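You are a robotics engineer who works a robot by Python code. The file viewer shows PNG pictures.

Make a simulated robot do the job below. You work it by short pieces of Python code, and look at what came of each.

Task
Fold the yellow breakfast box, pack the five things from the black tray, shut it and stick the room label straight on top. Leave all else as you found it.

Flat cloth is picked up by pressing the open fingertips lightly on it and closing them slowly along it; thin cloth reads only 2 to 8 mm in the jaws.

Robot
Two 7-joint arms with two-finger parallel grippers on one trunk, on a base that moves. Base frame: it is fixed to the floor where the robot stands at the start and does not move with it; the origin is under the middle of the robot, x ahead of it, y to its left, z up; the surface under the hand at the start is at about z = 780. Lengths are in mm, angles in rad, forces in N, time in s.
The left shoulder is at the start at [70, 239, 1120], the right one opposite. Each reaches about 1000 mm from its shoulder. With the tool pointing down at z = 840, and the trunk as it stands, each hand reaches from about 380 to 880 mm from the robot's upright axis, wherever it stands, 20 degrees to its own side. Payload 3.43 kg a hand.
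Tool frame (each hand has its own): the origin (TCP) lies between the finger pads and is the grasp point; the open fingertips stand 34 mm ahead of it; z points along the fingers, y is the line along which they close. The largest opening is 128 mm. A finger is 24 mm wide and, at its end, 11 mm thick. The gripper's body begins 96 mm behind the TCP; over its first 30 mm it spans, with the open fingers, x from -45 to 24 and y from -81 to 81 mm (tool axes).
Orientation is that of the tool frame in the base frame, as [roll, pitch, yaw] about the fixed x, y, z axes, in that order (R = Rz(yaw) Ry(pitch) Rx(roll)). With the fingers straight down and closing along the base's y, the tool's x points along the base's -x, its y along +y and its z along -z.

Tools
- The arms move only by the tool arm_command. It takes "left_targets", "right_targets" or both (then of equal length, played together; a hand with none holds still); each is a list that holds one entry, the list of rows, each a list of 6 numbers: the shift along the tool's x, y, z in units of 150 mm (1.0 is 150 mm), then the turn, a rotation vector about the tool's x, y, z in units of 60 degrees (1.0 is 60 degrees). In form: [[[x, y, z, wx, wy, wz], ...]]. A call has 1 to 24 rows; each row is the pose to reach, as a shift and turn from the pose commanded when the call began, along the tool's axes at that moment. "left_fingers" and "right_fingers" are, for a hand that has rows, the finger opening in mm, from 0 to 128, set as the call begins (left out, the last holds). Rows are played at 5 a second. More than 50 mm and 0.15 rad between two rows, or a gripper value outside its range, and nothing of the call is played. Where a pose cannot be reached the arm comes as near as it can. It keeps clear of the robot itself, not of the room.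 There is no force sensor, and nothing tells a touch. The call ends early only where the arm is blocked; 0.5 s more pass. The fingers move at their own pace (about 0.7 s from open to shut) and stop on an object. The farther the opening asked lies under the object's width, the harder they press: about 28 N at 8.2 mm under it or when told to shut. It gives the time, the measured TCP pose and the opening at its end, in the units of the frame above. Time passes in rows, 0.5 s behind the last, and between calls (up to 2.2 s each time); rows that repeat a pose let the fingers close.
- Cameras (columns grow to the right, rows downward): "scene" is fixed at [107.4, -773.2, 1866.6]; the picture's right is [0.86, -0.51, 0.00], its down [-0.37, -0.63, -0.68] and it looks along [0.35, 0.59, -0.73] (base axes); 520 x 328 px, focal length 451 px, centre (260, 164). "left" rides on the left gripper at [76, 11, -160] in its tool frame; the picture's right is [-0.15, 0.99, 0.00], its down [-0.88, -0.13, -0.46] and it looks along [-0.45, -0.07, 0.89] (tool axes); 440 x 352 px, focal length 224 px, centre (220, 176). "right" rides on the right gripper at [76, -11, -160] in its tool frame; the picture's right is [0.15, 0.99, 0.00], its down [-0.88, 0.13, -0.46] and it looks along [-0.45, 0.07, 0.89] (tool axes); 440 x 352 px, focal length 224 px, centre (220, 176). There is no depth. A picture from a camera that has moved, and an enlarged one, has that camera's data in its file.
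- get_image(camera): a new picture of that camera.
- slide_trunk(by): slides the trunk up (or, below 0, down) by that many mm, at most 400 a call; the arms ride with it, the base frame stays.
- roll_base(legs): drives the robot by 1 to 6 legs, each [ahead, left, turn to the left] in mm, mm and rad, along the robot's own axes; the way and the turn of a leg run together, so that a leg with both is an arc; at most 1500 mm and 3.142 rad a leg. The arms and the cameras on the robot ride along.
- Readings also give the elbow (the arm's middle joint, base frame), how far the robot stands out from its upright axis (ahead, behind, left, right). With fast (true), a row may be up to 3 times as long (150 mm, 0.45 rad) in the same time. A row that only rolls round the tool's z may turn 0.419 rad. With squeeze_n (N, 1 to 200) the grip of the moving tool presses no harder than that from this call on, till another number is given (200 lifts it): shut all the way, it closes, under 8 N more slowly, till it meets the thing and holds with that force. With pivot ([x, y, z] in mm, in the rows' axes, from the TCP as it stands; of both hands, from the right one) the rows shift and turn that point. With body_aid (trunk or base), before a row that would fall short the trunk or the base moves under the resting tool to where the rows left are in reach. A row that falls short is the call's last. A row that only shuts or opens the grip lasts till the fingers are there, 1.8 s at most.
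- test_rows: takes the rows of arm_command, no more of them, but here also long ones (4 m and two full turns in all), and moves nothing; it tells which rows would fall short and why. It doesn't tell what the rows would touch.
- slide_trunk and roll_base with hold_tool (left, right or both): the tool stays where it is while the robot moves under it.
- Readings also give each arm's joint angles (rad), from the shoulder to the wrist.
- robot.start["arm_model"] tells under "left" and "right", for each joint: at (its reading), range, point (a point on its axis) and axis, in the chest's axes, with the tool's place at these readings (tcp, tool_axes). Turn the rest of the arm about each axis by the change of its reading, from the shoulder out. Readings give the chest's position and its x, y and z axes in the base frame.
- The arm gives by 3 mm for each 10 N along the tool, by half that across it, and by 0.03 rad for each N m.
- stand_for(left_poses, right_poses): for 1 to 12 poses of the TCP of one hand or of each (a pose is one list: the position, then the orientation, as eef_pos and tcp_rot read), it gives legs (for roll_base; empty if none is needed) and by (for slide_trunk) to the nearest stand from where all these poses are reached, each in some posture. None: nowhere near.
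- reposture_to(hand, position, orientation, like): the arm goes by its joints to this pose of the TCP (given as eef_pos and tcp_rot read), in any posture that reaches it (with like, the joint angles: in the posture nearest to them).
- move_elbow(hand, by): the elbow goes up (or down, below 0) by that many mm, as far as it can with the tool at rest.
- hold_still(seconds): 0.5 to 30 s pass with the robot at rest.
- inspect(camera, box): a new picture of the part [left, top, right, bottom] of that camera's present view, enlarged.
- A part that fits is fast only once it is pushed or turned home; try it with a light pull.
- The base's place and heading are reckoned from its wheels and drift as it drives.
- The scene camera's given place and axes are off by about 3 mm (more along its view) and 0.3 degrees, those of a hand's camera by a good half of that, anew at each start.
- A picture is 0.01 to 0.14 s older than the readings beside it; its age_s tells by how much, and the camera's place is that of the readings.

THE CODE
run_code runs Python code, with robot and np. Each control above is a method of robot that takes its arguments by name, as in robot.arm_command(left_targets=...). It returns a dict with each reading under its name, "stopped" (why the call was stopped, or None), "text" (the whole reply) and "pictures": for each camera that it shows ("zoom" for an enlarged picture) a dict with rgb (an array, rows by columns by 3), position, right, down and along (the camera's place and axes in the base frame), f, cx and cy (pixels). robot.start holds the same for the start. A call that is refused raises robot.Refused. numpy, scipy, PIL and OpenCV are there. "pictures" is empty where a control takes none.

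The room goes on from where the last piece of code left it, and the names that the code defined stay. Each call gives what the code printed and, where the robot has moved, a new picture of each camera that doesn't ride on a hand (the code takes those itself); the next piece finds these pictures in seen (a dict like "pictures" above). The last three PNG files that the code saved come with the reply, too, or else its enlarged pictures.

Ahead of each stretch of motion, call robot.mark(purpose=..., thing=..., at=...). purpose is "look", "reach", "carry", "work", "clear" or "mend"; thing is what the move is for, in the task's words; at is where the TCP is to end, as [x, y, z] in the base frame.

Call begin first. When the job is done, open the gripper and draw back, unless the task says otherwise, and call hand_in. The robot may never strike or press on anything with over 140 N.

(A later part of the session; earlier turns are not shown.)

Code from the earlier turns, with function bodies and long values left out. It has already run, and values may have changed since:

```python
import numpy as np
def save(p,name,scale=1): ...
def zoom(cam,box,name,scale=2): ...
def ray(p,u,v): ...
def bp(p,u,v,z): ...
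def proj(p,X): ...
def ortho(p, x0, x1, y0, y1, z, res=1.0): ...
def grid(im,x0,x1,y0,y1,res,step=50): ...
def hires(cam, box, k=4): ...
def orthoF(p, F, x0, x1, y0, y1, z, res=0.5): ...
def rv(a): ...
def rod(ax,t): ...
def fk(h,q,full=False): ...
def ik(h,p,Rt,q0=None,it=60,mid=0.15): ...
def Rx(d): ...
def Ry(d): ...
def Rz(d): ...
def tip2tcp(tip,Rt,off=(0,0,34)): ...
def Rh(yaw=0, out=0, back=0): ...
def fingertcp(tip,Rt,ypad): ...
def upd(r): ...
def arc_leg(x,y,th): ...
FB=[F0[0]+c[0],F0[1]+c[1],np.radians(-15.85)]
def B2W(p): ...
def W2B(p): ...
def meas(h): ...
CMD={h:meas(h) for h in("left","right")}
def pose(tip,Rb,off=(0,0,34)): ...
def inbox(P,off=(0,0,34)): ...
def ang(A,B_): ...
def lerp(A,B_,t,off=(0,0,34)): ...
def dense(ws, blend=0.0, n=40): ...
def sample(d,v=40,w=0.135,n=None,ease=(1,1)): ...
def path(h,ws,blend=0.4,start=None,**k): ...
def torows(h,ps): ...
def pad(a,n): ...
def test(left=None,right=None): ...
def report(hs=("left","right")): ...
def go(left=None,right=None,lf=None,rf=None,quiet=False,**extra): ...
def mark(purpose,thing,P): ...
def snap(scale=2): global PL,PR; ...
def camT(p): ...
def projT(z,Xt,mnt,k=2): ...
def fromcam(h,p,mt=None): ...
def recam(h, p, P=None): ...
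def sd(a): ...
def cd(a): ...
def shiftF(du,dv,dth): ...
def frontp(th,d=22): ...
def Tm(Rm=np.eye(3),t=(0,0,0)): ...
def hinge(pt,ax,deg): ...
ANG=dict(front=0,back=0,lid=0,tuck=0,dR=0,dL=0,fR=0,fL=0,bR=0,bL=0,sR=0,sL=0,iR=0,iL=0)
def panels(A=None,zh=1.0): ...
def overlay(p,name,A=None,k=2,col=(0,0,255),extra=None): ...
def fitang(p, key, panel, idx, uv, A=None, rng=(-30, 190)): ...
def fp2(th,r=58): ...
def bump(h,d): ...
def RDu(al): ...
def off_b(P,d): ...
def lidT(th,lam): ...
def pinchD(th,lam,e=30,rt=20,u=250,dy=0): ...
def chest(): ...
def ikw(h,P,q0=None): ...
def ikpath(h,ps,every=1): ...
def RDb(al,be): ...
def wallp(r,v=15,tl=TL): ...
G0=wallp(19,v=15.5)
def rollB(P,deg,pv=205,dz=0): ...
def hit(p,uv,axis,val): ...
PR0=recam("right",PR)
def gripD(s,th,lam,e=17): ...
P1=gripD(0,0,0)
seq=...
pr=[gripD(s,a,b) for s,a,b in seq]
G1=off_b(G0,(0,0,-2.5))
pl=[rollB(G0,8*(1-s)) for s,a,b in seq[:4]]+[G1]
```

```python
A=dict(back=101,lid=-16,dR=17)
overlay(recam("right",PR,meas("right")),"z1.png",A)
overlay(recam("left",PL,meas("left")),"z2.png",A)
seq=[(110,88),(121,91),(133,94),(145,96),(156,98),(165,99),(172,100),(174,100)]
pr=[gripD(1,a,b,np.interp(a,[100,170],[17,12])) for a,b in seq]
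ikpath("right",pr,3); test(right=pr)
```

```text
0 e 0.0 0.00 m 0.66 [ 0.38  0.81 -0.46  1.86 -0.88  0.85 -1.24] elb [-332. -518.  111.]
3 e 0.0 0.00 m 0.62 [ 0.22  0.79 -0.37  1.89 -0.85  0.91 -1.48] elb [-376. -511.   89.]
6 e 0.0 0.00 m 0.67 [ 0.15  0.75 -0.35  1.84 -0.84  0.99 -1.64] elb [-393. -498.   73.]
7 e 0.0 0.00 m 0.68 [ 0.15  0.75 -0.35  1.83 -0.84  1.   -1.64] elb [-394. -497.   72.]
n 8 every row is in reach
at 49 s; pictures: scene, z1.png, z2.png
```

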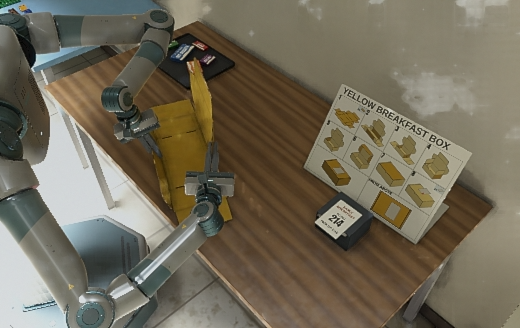

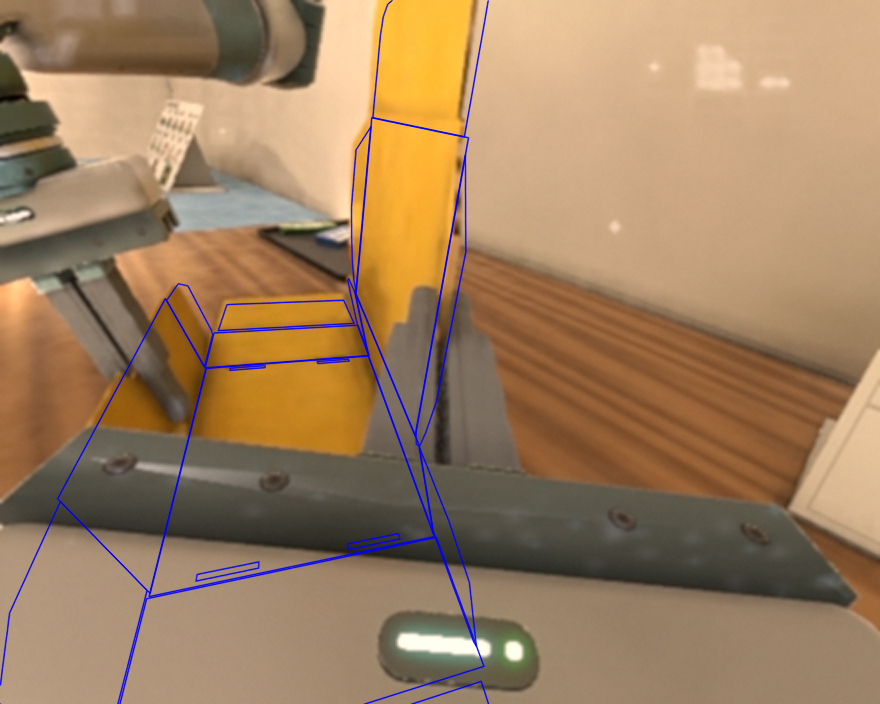

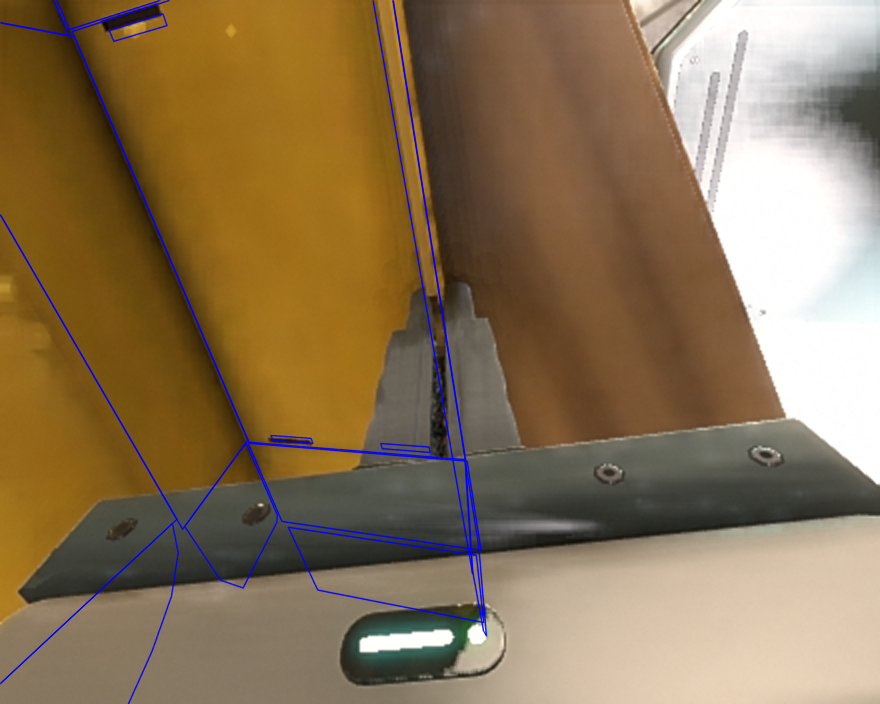

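```python
mark("work","yellow breakfast box, back wall",pr[-1])
r=go(right=pr); snap()
A=dict(back=172,lid=-72,dR=12)
overlay(recam("left",PL,meas("left")),"z2.png",A)
z=zoom("scene",[110,60,290,230],"z1.png",2)
```

```text
EXTRA: ["right joints allow a turn about the tool's z of: [6.109, -1.571]"]
left tip [-90.   15.8  22.2] meas-cmd [-3.3  0.4  4.8] rot [-0.003 -0.014  0.002] open 2.8 q [ 1.41  0.23 -1.78  2.33 -2.09  1.67  0.62]
right tip [ -17.9 -133.1  105. ] meas-cmd [-2.8 -0.3 12.3] rot [ 0.013 -0.043 -0.024] open 8.0 q [ 0.12  0.75 -0.33  1.87 -0.83  0.96 -1.68]
at 52 s; pictures: scene, r.png, z2.png, z1.png
```

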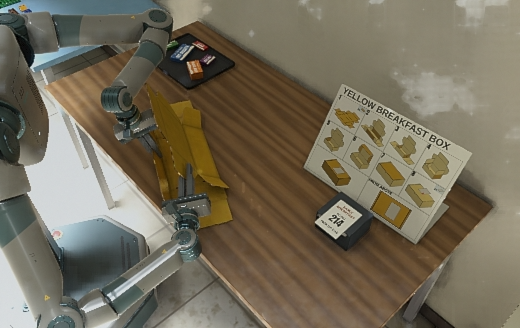

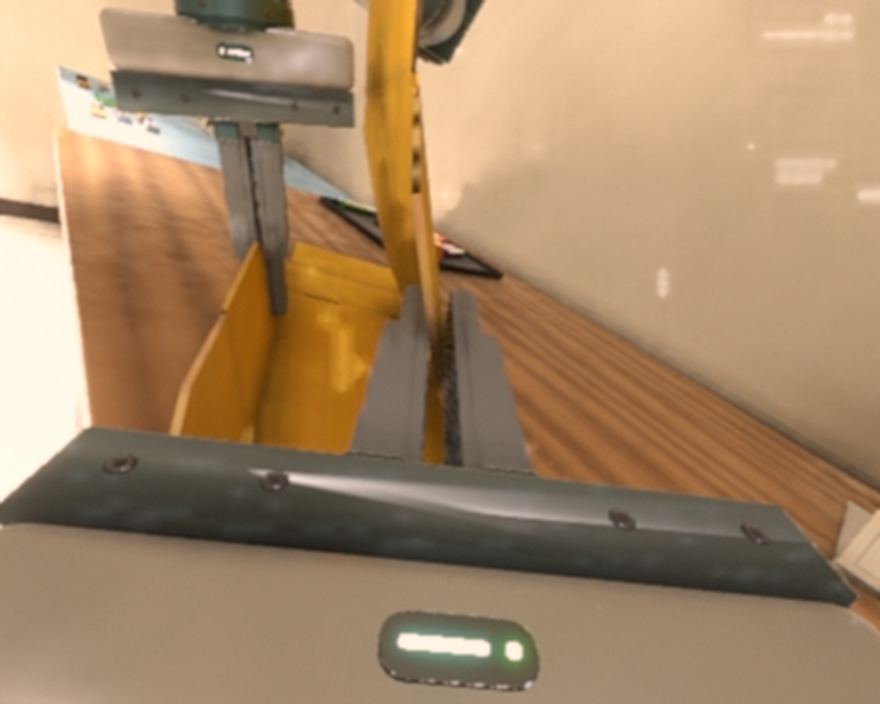

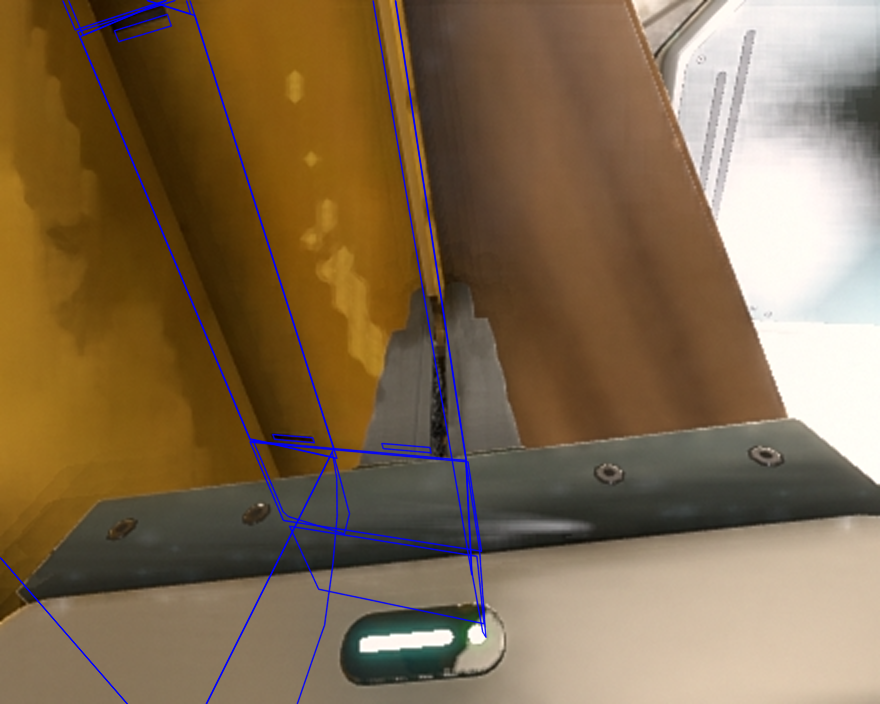

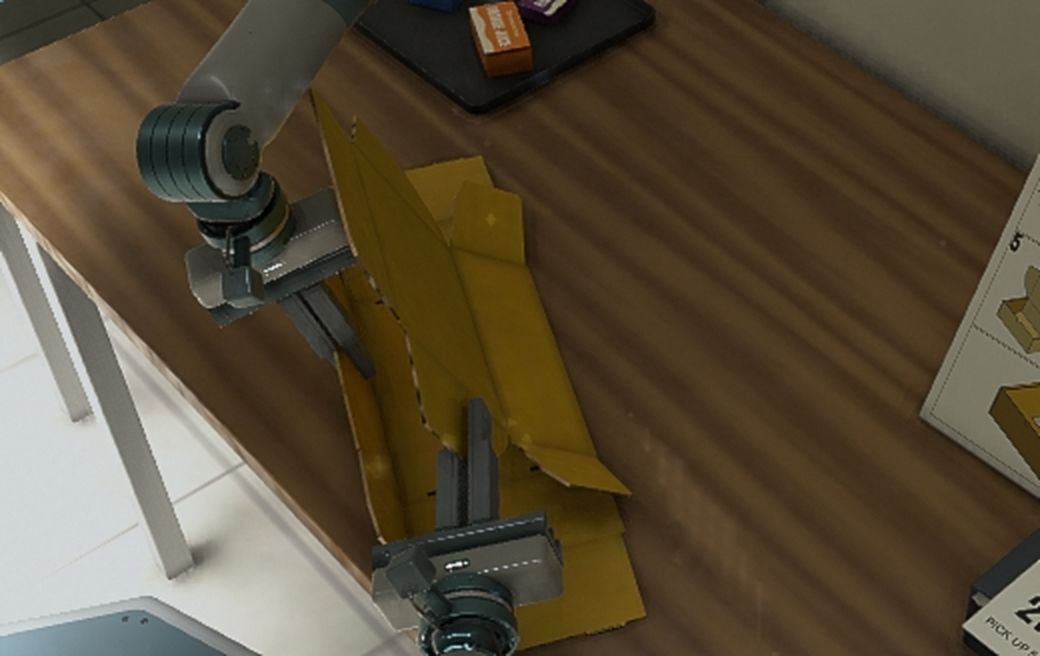

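```python
_c=B2W((39.6,16.0,0)); _c2=B2W((42.9,0,0)); _R=rod((0,0,1),np.radians(-0.94))
SC=(_R,_c2-_R@_c)
def recs(p):
    q=dict(p); q["position"]=SC[0]@np.array(p["position"],float)+SC[1]
    for k in("right","down","along"): q[k]=SC[0]@np.array(p[k],float)
    return q
z=robot.inspect(camera="scene",box=[135,85,255,235])["pictures"]["zoom"]
overlay(recs(z),"z1.png",dict(back=135,lid=-28,dR=12),k=3)
PLm=recam("left",PL,meas("left"))
for t in(125,130,135,140,145):
    P=panels(dict(back=t))["back"]; a,b=proj(PLm,B2W(P[1]*0.75+P[2]*0.25))*2,proj(PLm,B2W(P[2]))*2; print(t,a.round(0),b.round(0))
```

```text
125 [ 79. 180.] [241. 516.]
130 [ 99. 176.] [253. 511.]
135 [119. 173.] [266. 506.]
140 [138. 170.] [277. 501.]
145 [157. 167.] [289. 495.]
at 54 s; pictures: z1.png
```

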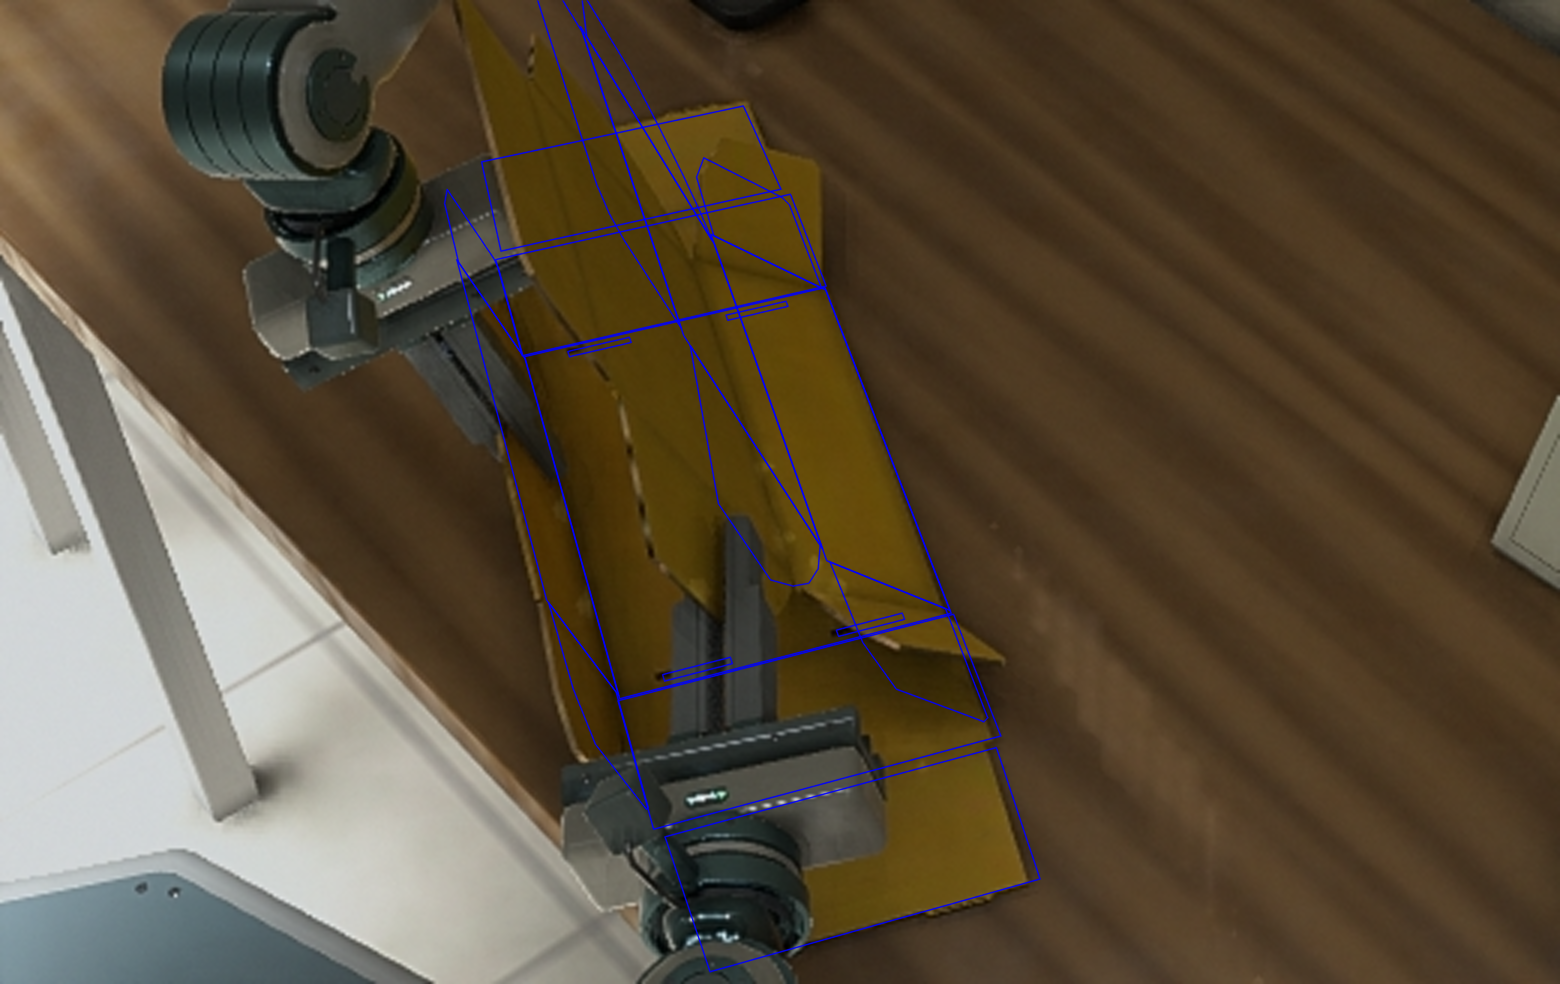

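```python
def gD(th,lam,e=13): return pinchD(th,lam,e,rt=18,u=231)
print(inbox(gD(145,108))[0].round(0))
pr=[lerp(CMD["right"],gD(140,104),0.5)]+[gD(a,b) for a,b in((138,103),(126,98),(114,92),(102,85),(92,78),(82,71),(74,64),(70,60))]
print(max(ang(a[1],b[1]) for a,b in zip([CMD["right"]]+pr,pr)))
mark("work","yellow breakfast box, back wall",pr[-1])
r=go(right=pr)
r=go(right=[pr[-1]],rf=50); snap()
z=robot.inspect(camera="scene",box=[135,60,295,235])["pictures"]["zoom"]
overlay(recs(z),"z1.png",dict(back=66,lid=-10,dR=5),k=3)
```

```text
[  -9. -133.  112.]
0.1221730476396031
EXTRA: ["right joints allow a turn about the tool's z of: [5.061, -2.269]"]
left tip [-88.3  15.4  21.2] meas-cmd [-1.5 -0.1  3.8] rot [-0.001 -0.015  0.012] open 2.8 q [ 1.41  0.22 -1.78  2.33 -2.09  1.68  0.64]
right tip [ 138.5 -131.7  138. ] meas-cmd [-1.7  0.8  0. ] rot [-0.016 -0.005  0.006] open 2.2 q [ 0.7   0.73 -0.69  1.51 -0.86  1.03 -0.83]
EXTRA: ["right joints allow a turn about the tool's z of: [5.061, -2.269]"]
left tip [-88.3  15.4  21.2] meas-cmd [-1.5 -0.1  3.8] rot [-0.001 -0.015  0.012] open 2.8 q [ 1.41  0.22 -1.78  2.33 -2.09  1.68  0.64]
right tip [ 138.8 -130.6  137.4] meas-cmd [-1.8  2.  -0.9] rot [-0.005 -0.005 -0.007] open 50.0 q [ 0.68  0.73 -0.68  1.52 -0.86  1.01 -0.84]
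at 57 s; pictures: scene, l.png, r.png, z1.png
```

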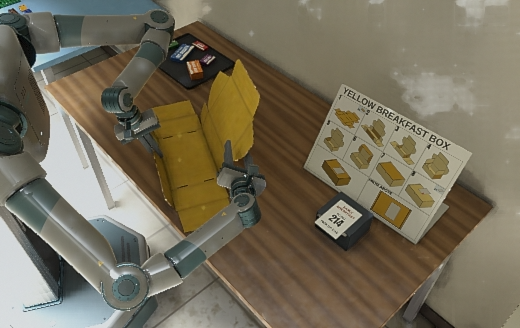

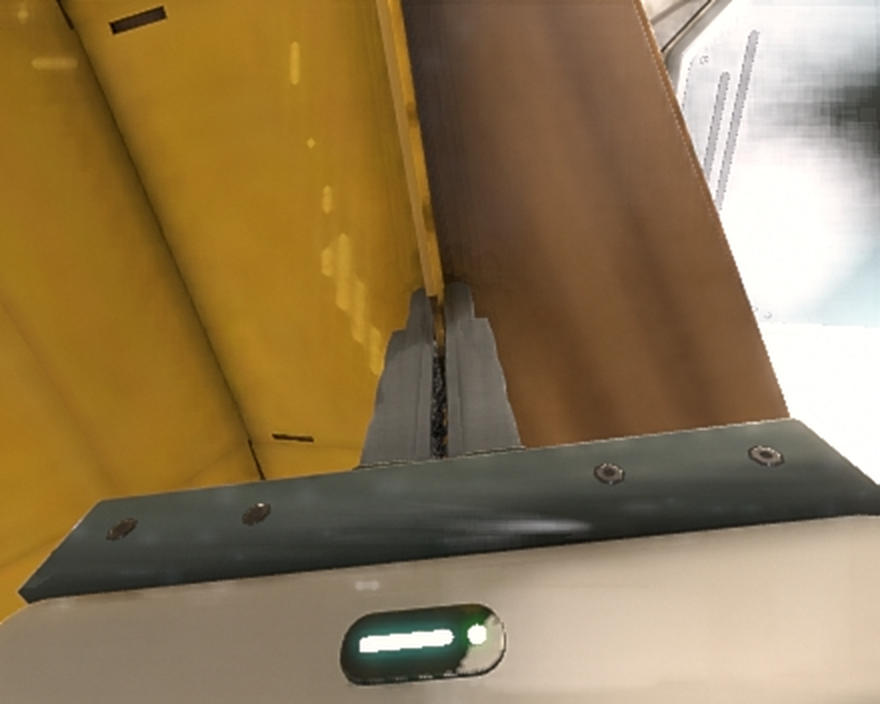

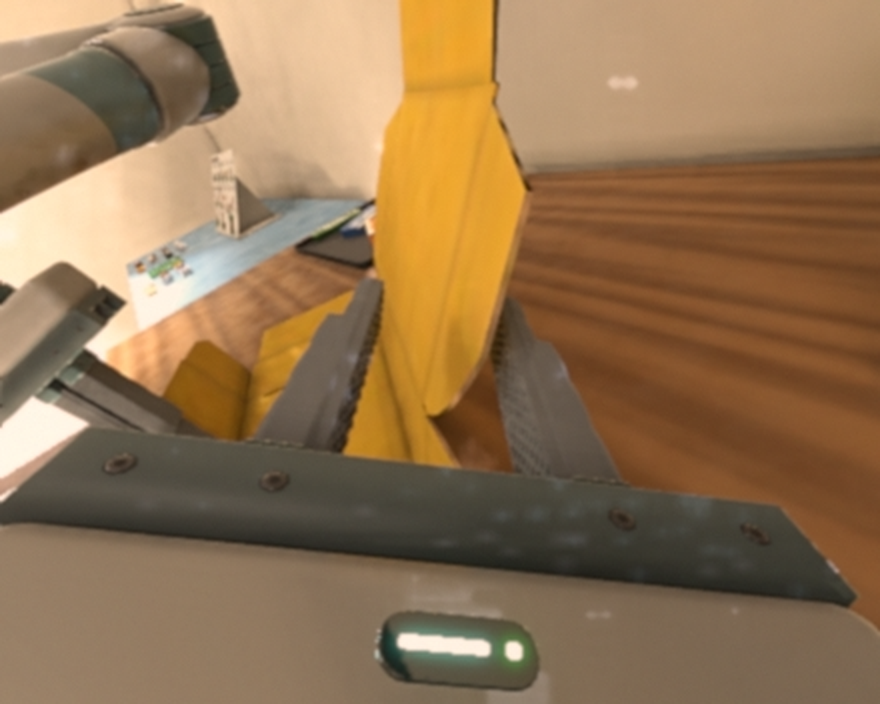

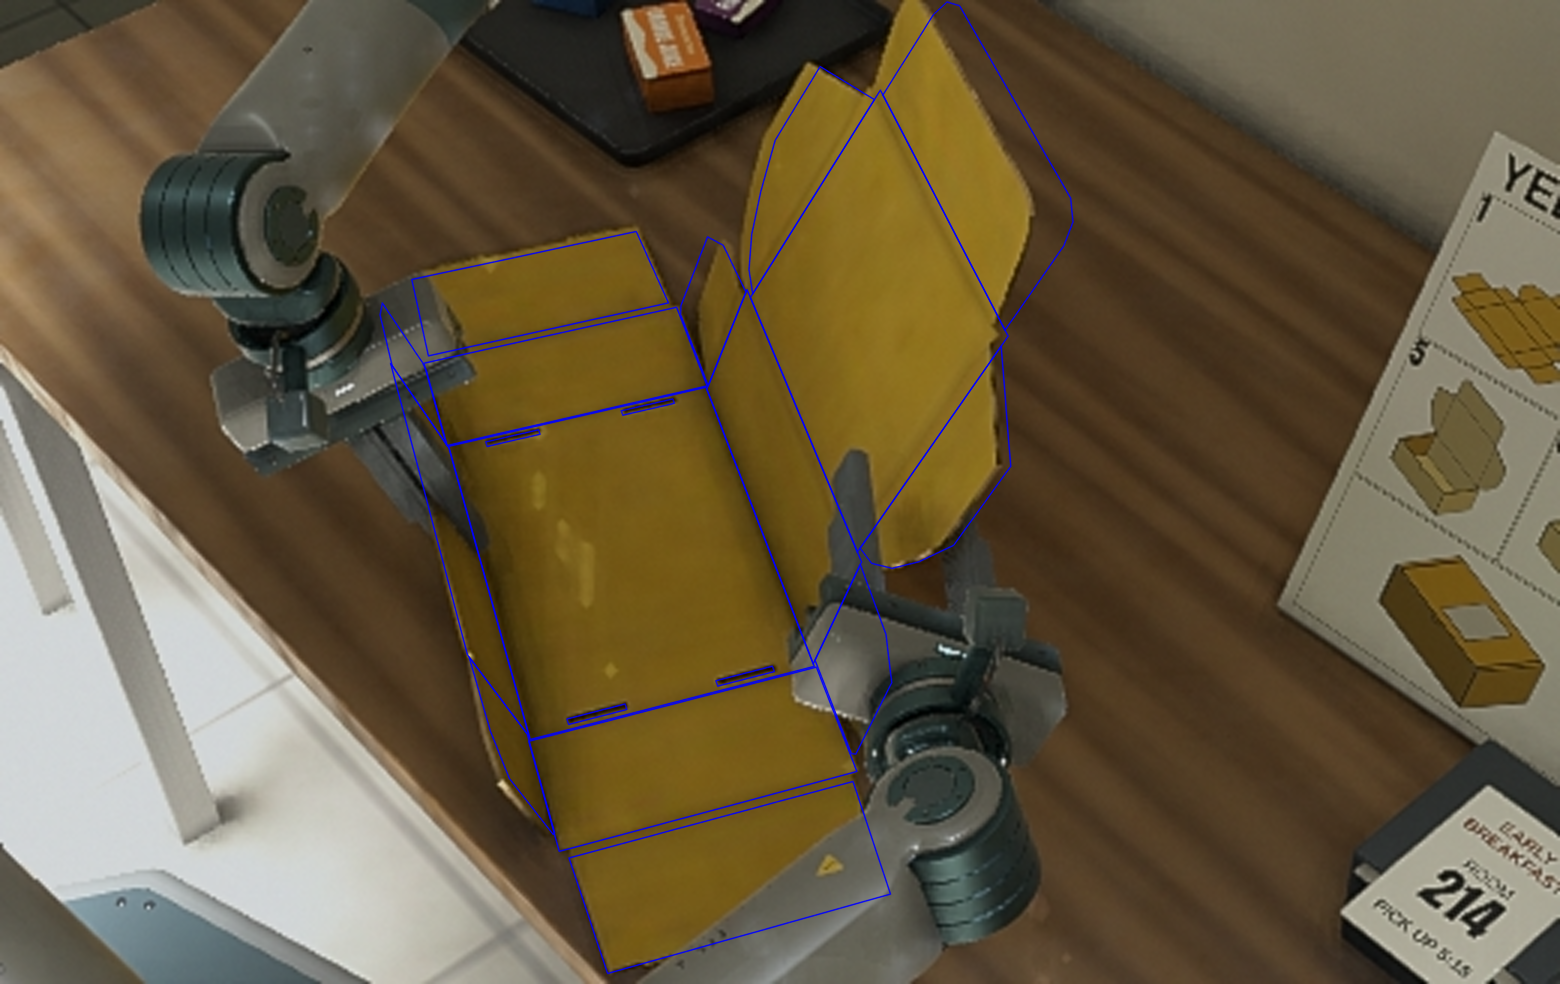

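```python
def Rd(d,up=(0,0,1)):
    # tool whose fingers point along -d, camera side (x) toward 'up'
    z=-np.array(d,float); z/=np.linalg.norm(z); x=np.array(up,float)-z*(z@np.array(up,float)); x/=np.linalg.norm(x)
    return np.array([x,np.cross(z,x),z]).T
c0=CMD["right"]; t0,Rb0=inbox(c0)
RE=Rd((0.28,-0.88,0.38))
w1=pose((150,-218,125),Rb0); w2=pose((150,-225,48),RE); preE=pose((146,-185,36),RE)
pr=path("right",[w1,w2,preE],v=36,blend=0.35)
for P in pr: print(inbox(P)[0].round(0),end=" ")
ikpath("right",pr,4); test(right=pr)
```

```text
[ 142. -149.  136.] [ 146. -183.  131.] [ 149. -211.  120.] [ 150. -219.  107.] [ 150. -221.   95.] [ 150. -222.   84.] [ 150. -223.   72.] [ 150. -222.   60.] [ 149. -215.   46.] [ 147. -195.   39.] [ 146. -185.   36.] 0 e 0.0 0.00 m 0.94 [ 0.69  0.73 -0.67  1.45 -0.83  1.07 -0.87] elb [-238. -494.  147.]
4 e 0.0 0.00 m 0.45 [ 0.85  0.64 -0.69  0.98 -0.86  1.56 -1.29] elb [-184. -468.  173.]
8 e 0.0 0.00 m 0.25 [ 1.22  0.48 -1.51  0.5  -0.55  1.76 -2.  ] elb [ -93. -405.  255.]
10 e 0.0 0.00 m 0.35 [ 1.22  0.49 -1.57  0.62 -0.5   1.66 -1.98] elb [ -96. -409.  254.]
n 11 every row is in reach
at 57 s; pictures: scene
```

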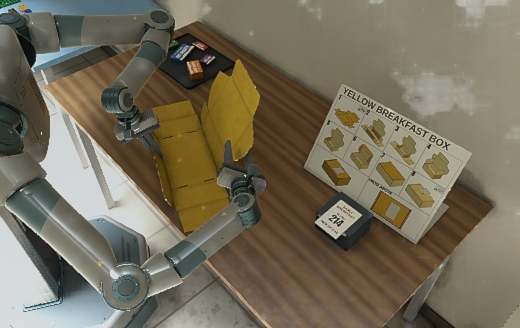

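```python
p1=path("right",[pose((152,-190,126),Rb0),pose((152,-224,108),lerp((np.zeros(3),Rb0),(np.zeros(3),RE),0.35)[1])],v=36)
mark("clear","yellow breakfast box, lid flap",p1[-1])
r=go(right=p1); snap()
z=robot.inspect(camera="scene",box=[135,60,295,235])["pictures"]["zoom"]
overlay(recs(z),"z1.png",dict(back=64,lid=-9,dR=3,tuck=15,bL=-12,bR=-12),k=3)
overlay(recam("right",PR),"z2.png",dict(back=64,lid=-9,dR=3,tuck=15,bL=-12,bR=-12))
```

```text
EXTRA: ["right joints allow a turn about the tool's z of: [4.887, -1.92]"]
left tip [-88.3  15.4  21.2] meas-cmd [-1.5 -0.1  3.8] rot [-0.001 -0.015  0.012] open 2.8 q [ 1.41  0.22 -1.78  2.33 -2.09  1.68  0.64]
right tip [ 150.1 -222.5  107.5] meas-cmd [-2.2  1.5 -0.6] rot [ 0.002 -0.003 -0.007] open 50.0 q [ 0.83  0.67 -0.67  1.06 -0.84  1.51 -1.23]
at 59 s; pictures: scene, r.png, z1.png, z2.png
```

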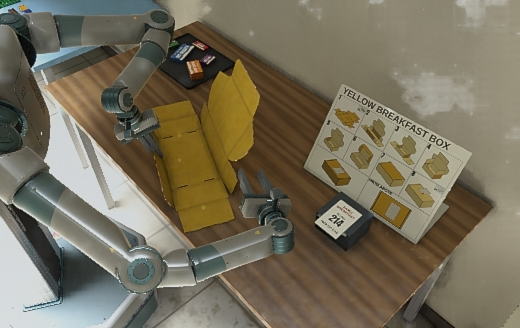

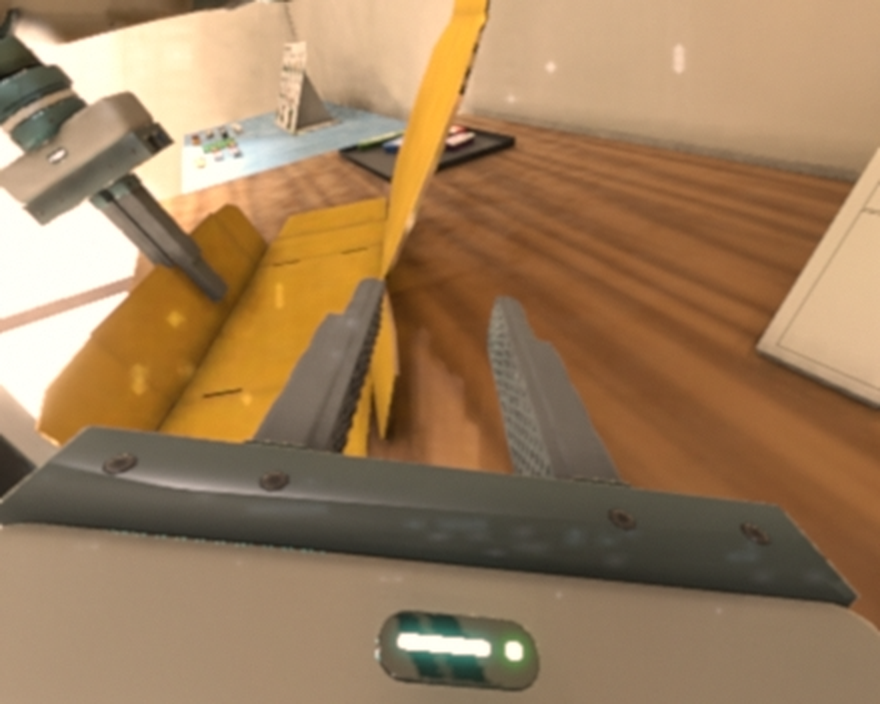

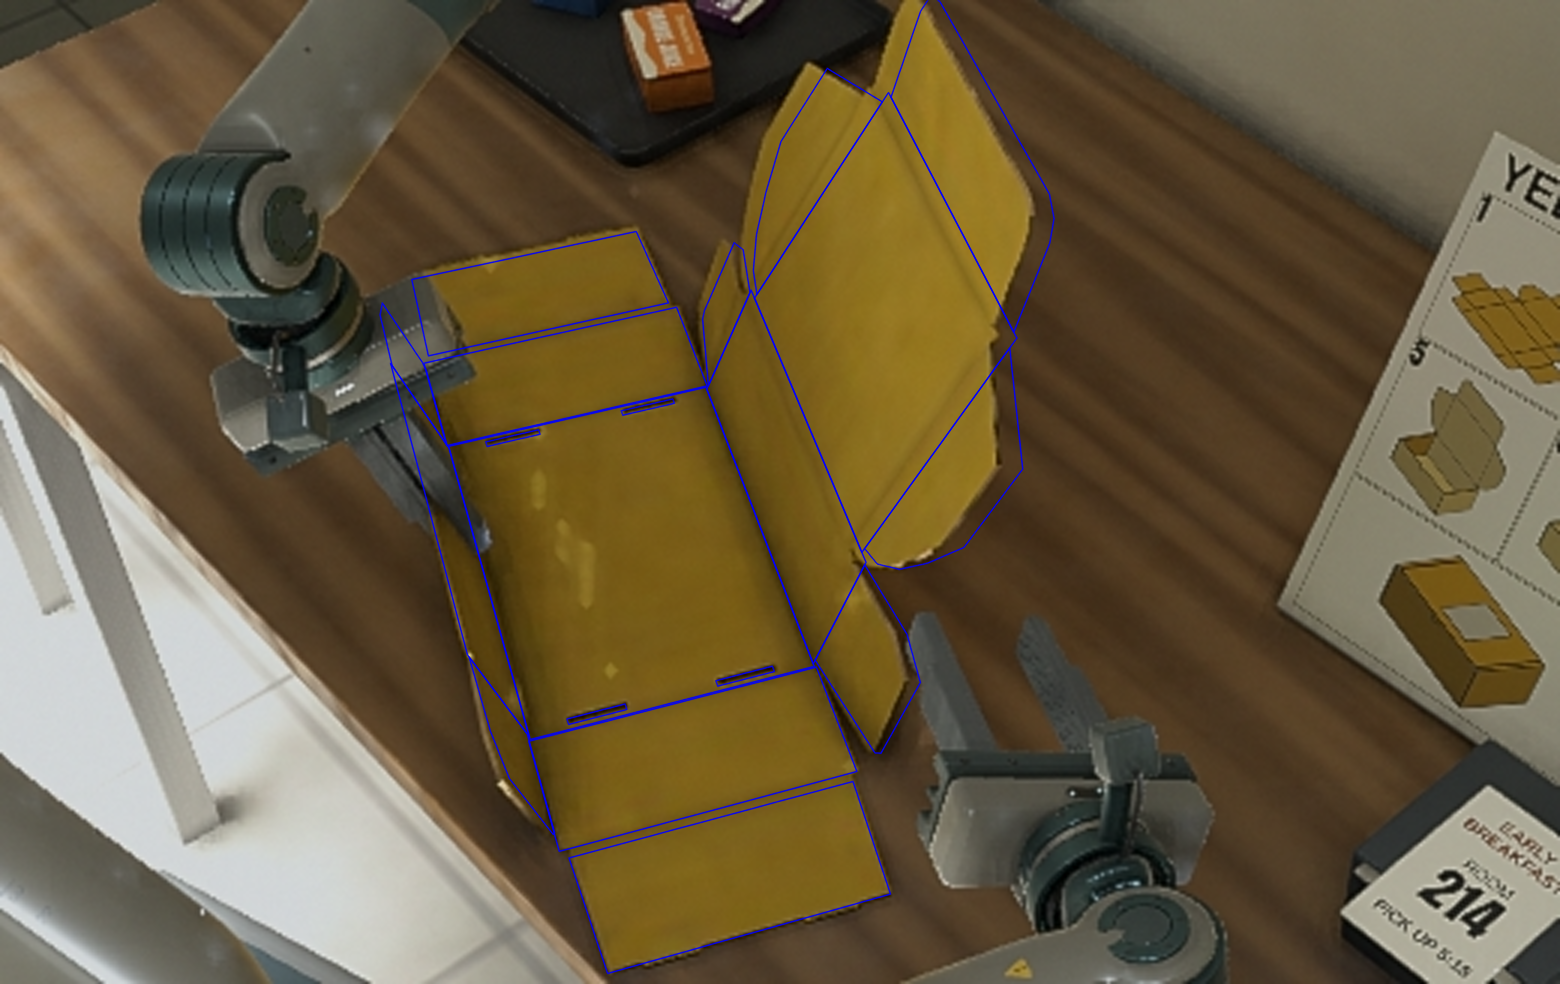

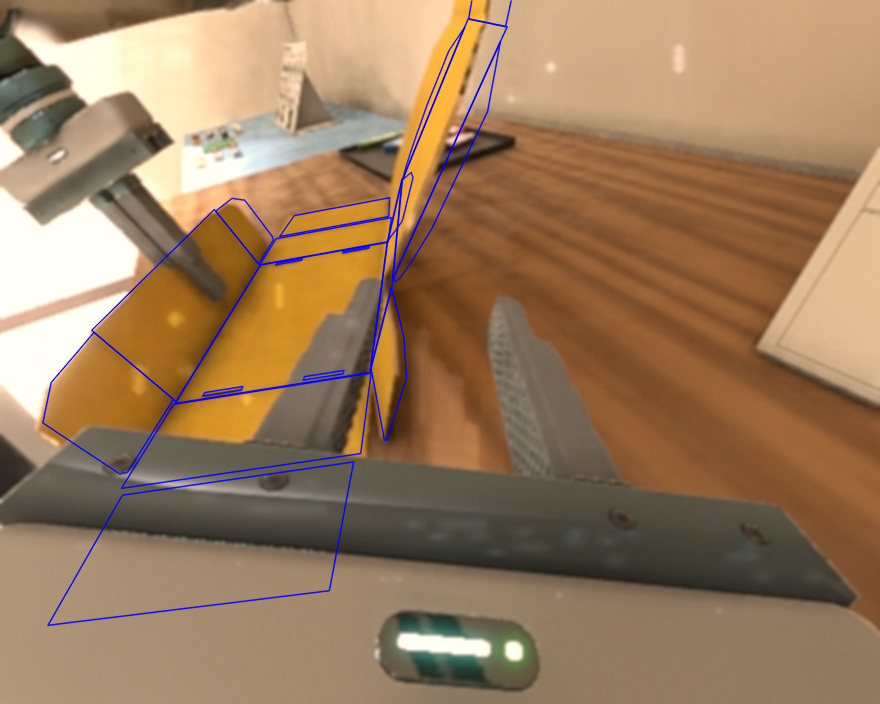

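```python
ANG.update(back=68,lid=-9,dR=8,tuck=15,bL=-12,bR=-10)
def earpush(which,side,e,th,Rb,r=52,h=42,gap=0):
    sg=1 if which=="back" else -1
    b=np.array([sg*cd(th),0,sd(th)]); n=np.array([-sg*sd(th),0,cd(th)]); o=np.array([0,side,0.])
    a=o*cd(e)+n*sd(e); m=-n*cd(e)+o*sd(e)
    sup=abs(m@Rb[:,0])*11+abs(m@Rb[:,1])*10
    return pose(np.array([sg*82,side*123,1.5])+h*b+r*a+m*(1.5+sup+gap),Rb)
def thb(e): return 68+6*cd(e)*np.clip(e/30+0.3,0,1)
pre=earpush("back",-1,-10,68,RE,h=46,gap=14)
pa=path("right",[pose((148,-215,50),RE),pre],v=34,ease=(1,0),blend=0.45)
arc=[earpush("back",-1,e,thb(e),RE,h=np.interp(e,[0,60],[46,42])) for e in(-5,18,42,66,90,110,125,133,133,120,98)]
RE2=Rd((-0.25,-0.89,0.38))
ret=earpush("back",-1,75,68,RE,r=66)
pb=pa+arc+[ret,earpush("back",-1,58,68,RE,r=92,gap=4)]
for P in pb: print(inbox(P)[0].round(0),end=" ")
test(right=pb)
mark("work","yellow breakfast box, back right ear",pb[-1])
r=go(right=pb,rf=0); snap()
```

```text
[ 152. -223.  101.] [ 151. -221.   88.] [ 150. -219.   75.] [ 148. -214.   60.] [ 143. -197.   42.] [ 134. -169.   30.] [ 117. -173.   37.] [  93. -177.   45.] [  70. -170.   50.] [  54. -151.   56.] [  50. -132.   60.] [  52. -114.   61.] [  57. -101.   60.] [ 60. -95.  59.] [ 60. -95.  59.] [  55. -105.   61.] [  50. -125.   61.] [  40. -147.   64.] [  32. -183.   67.] n 19 every row is in reach
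EXTRA: ["right joints allow a turn about the tool's z of: [5.236, -1.571]"]
left tip [-88.4  15.6  21.2] meas-cmd [-1.7  0.   3.8] rot [-0.001 -0.015  0.012] open 2.8 q [ 1.41  0.22 -1.78  2.33 -2.09  1.68  0.64]
right tip [  30.9 -182.7   64.3] meas-cmd [-1.5  0.6 -2.7] rot [ 0.001 -0.003 -0.007] open 0.1 q [ 0.75  0.74 -0.74  1.4  -0.99  1.59 -1.5 ]
at 63 s; pictures: scene, l.png, r.png
```

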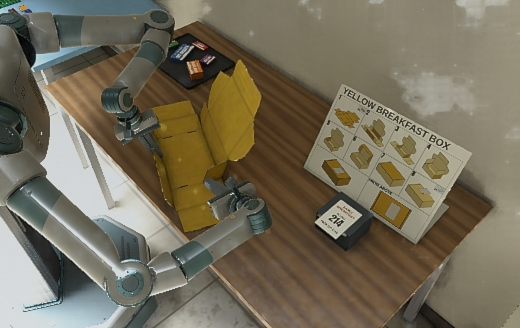

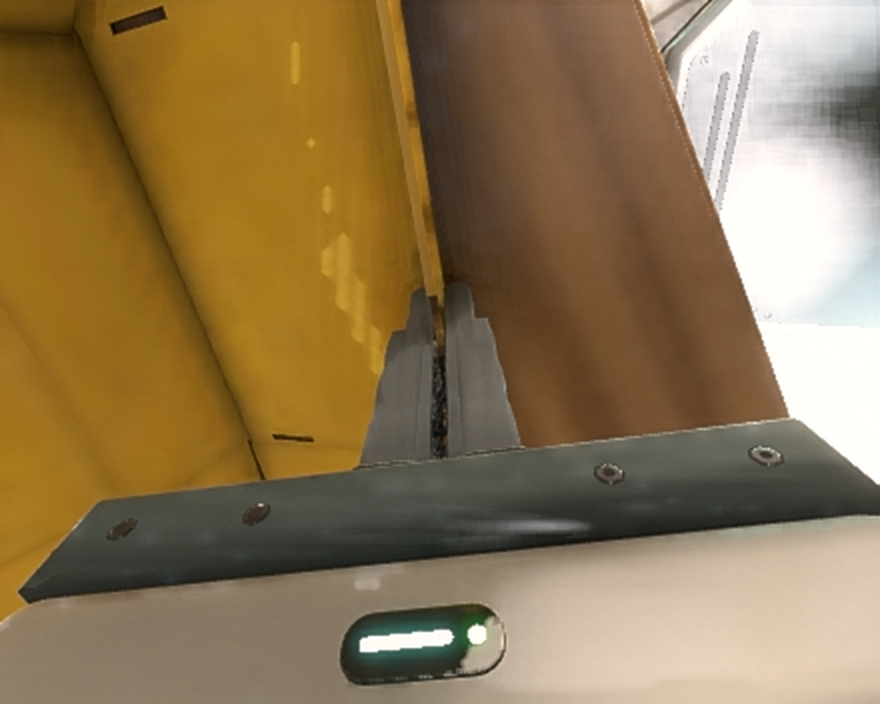

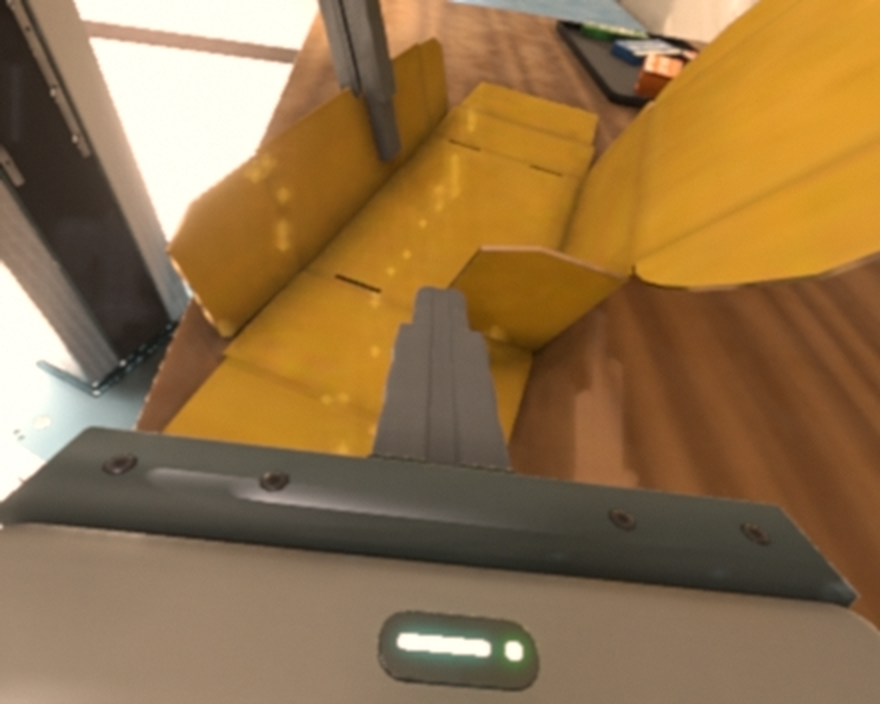

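```python
PR0=recam("right",PR,meas("right"))
print("bR",fitang(PR0,"bR","bR",3,(481/2,249/2)),fitang(PR0,"bR","bR",4,(545/2,249/2)),"fR",fitang(PR0,"fR","fR",3,(168/2,250/2)))
pre=earpush("front",-1,-8,74,RE2,h=46,gap=12)
pa=path("right",[pose((-60,-232,56),Rd((-0.05,-0.92,0.38))),pose((-138,-232,42),RE2),pre],v=44,ease=(1,0),blend=0.4)
arc=[earpush("front",-1,e,74,RE2,h=44) for e in(-2,20,44,68,92,112,127,136,136,122,100)]
pb=pa+arc+[earpush("front",-1,78,74,RE2,r=66),earpush("front",-1,62,74,RE2,r=92,gap=4)]
for P in pb: print(inbox(P)[0].round(0),end=" ")
test(right=pb)
```

```text
bR (np.float64(66.0), np.float64(1.6)) (np.float64(66.5), np.float64(0.9)) fR (np.float64(-1.5), np.float64(2.0))
[  17. -191.   65.] [ -13. -207.   62.] [ -44. -222.   58.] [ -78. -231.   53.] [-113. -232.   46.] [-134. -209.   40.] [-127. -171.   37.] [-110. -174.   39.] [ -90. -177.   45.] [ -68. -169.   51.] [ -51. -150.   56.] [ -44. -130.   58.] [ -44. -113.   58.] [ -48. -100.   57.] [-52. -93.  56.] [-52. -93.  56.] [ -47. -104.   57.] [ -43. -123.   58.] [ -33. -144.   59.] [ -21. -178.   63.] n 20 every row is in reach
at 63 s; pictures: scene
```

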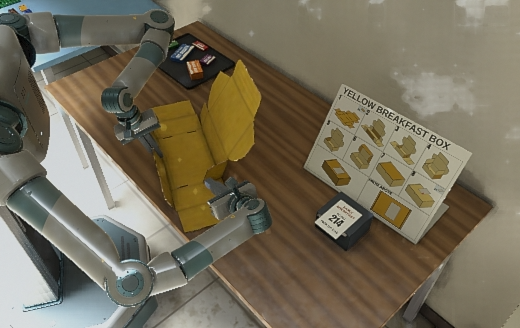

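```python
ANG["bR"]=66
mark("work","yellow breakfast box, front right ear",pb[-1])
r=go(right=pb); snap()
overlay(recam("right",PR,meas("right")),"z1.png",dict(fR=67))
```

```text
EXTRA: ["right joints allow a turn about the tool's z of: [5.585, -1.92]"]
left tip [-87.9  15.7  21.1] meas-cmd [-1.2  0.   3.7] rot [ 0.001 -0.017  0.014] open 2.8 q [ 1.41  0.22 -1.78  2.33 -2.09  1.68  0.64]
right tip [ -22.1 -175.6   61.4] meas-cmd [-0.9  2.  -1.1] rot [-0.002 -0.003 -0.   ] open 0.1 q [ 0.36  1.12 -0.7   2.02 -1.04  0.72 -1.2 ]
at 68 s; pictures: scene, l.png, r.png, z1.png
```

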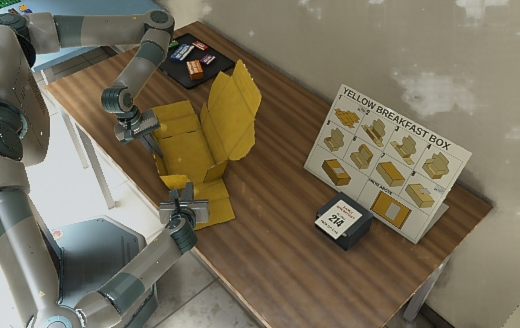

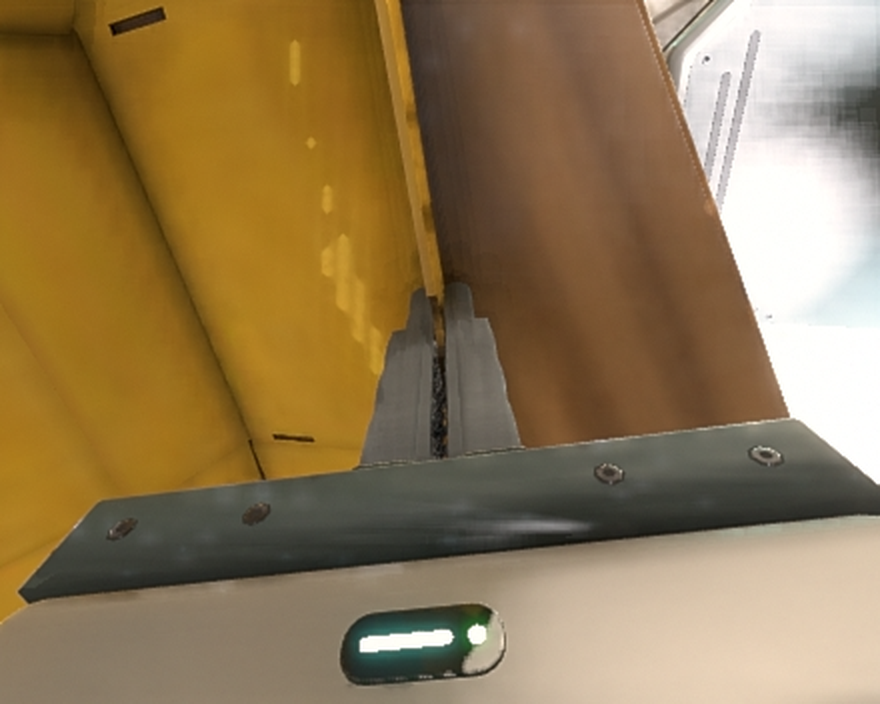

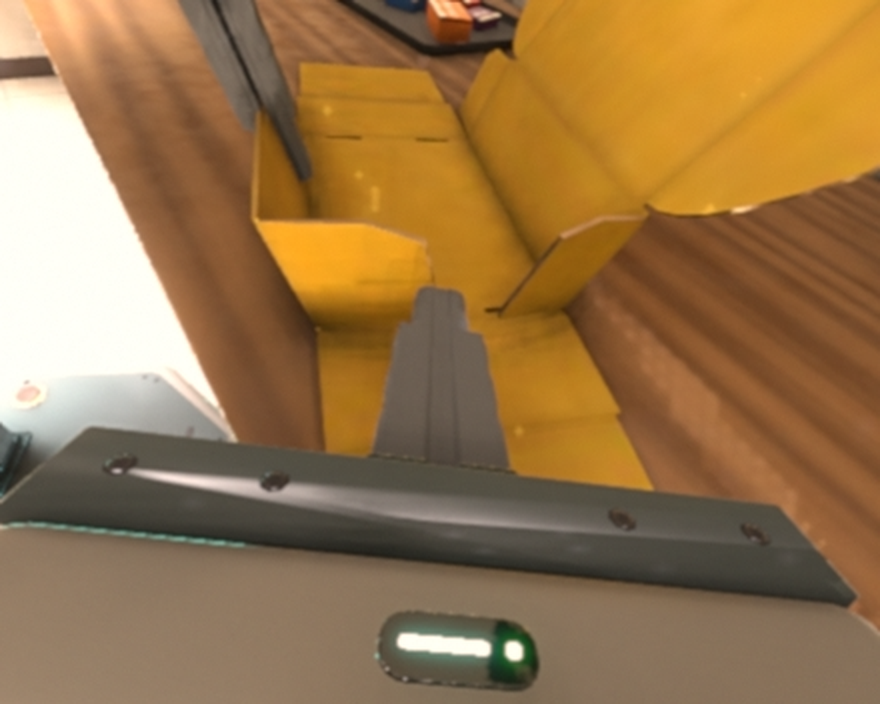

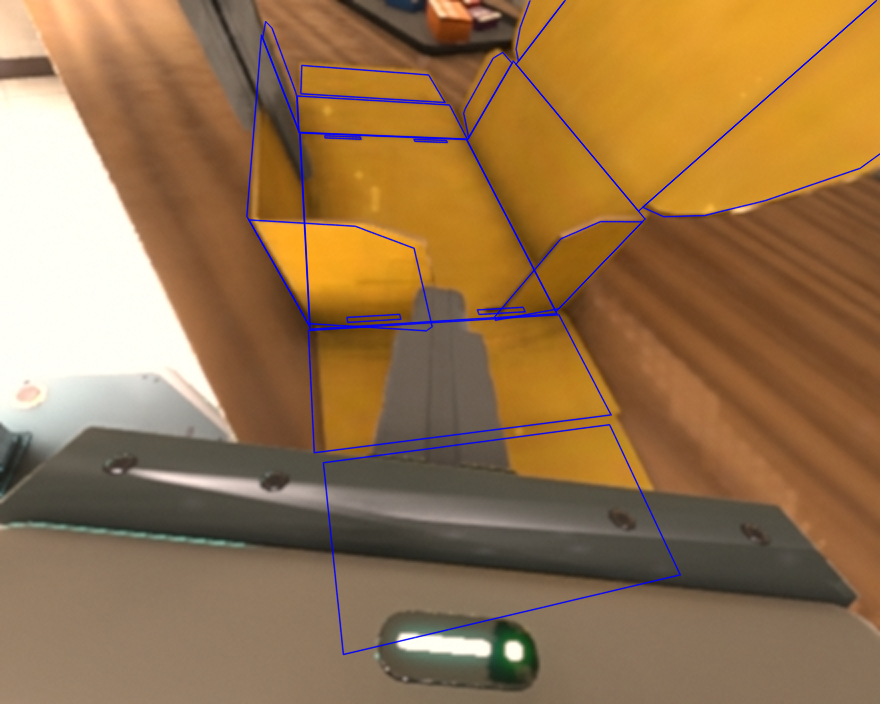

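```python
ANG["fR"]=68
def rotB(P,pt,ax,deg):
    Z=rod((0,0,1),FB[2]); Rm=Z@rod(ax,np.radians(deg))@Z.T; c=B2W(pt); return c+Rm@(P[0]-c),Rm@P[1]
Gs={d:rollB(G0,d) for d in(1,2,2.5,4,4.5,5.5)}
Gup={d:rotB(G1,(-83,0,1.5),(0,1,0),d) for d in(4,9,14)}
shiftF(1.0,0,0.9)
US=-6
RS0=Rd((-0.06,-0.94,0.33))
pr=path("right",[pose((-15,-270,62),Rd((-0.15,-0.92,0.36))),pose((US,-330,45),RS0),pose((US,-318,21),RS0)],v=42,blend=0.4)
n0=len(pr)
pl=[G1]*(n0-3)+[Gs[1],Gs[2.5],Gs[4.5],Gs[5.5]]
pr=pad(pr,len(pl))
for P in pr: print(inbox(P)[0].round(0),end=" ")
test(left=pl,right=pr)
mark("reach","yellow breakfast box, right side wall",pr[-1])
r=go(left=pl,right=pr); snap()
```

```text
[ -23. -197.   62.] [ -19. -236.   62.] [ -14. -275.   59.] [  -9. -313.   50.] [  -6. -323.   32.] [  -6. -318.   21.] [  -6. -318.   21.] n 7 every row is in reach
EXTRA: ["left joints allow a turn about the tool's z of: [4.363, -2.618]", "right joints allow a turn about the tool's z of: [5.061, -1.396]"]
left tip [-89.   20.   37.2] meas-cmd [-1.4  0.  -0.7] rot [ 0.006 -0.008  0.01 ] open 2.8 q [ 1.42  0.3  -1.74  2.4  -2.12  1.63  0.64]
right tip [  -7.1 -315.9   19.6] meas-cmd [-1.2  2.1 -1.3] rot [-0.002  0.002 -0.006] open 0.1 q [ 0.44  1.02 -0.6   1.42 -0.8   1.38 -1.68]
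at 70 s; pictures: scene, l.png, r.png
```

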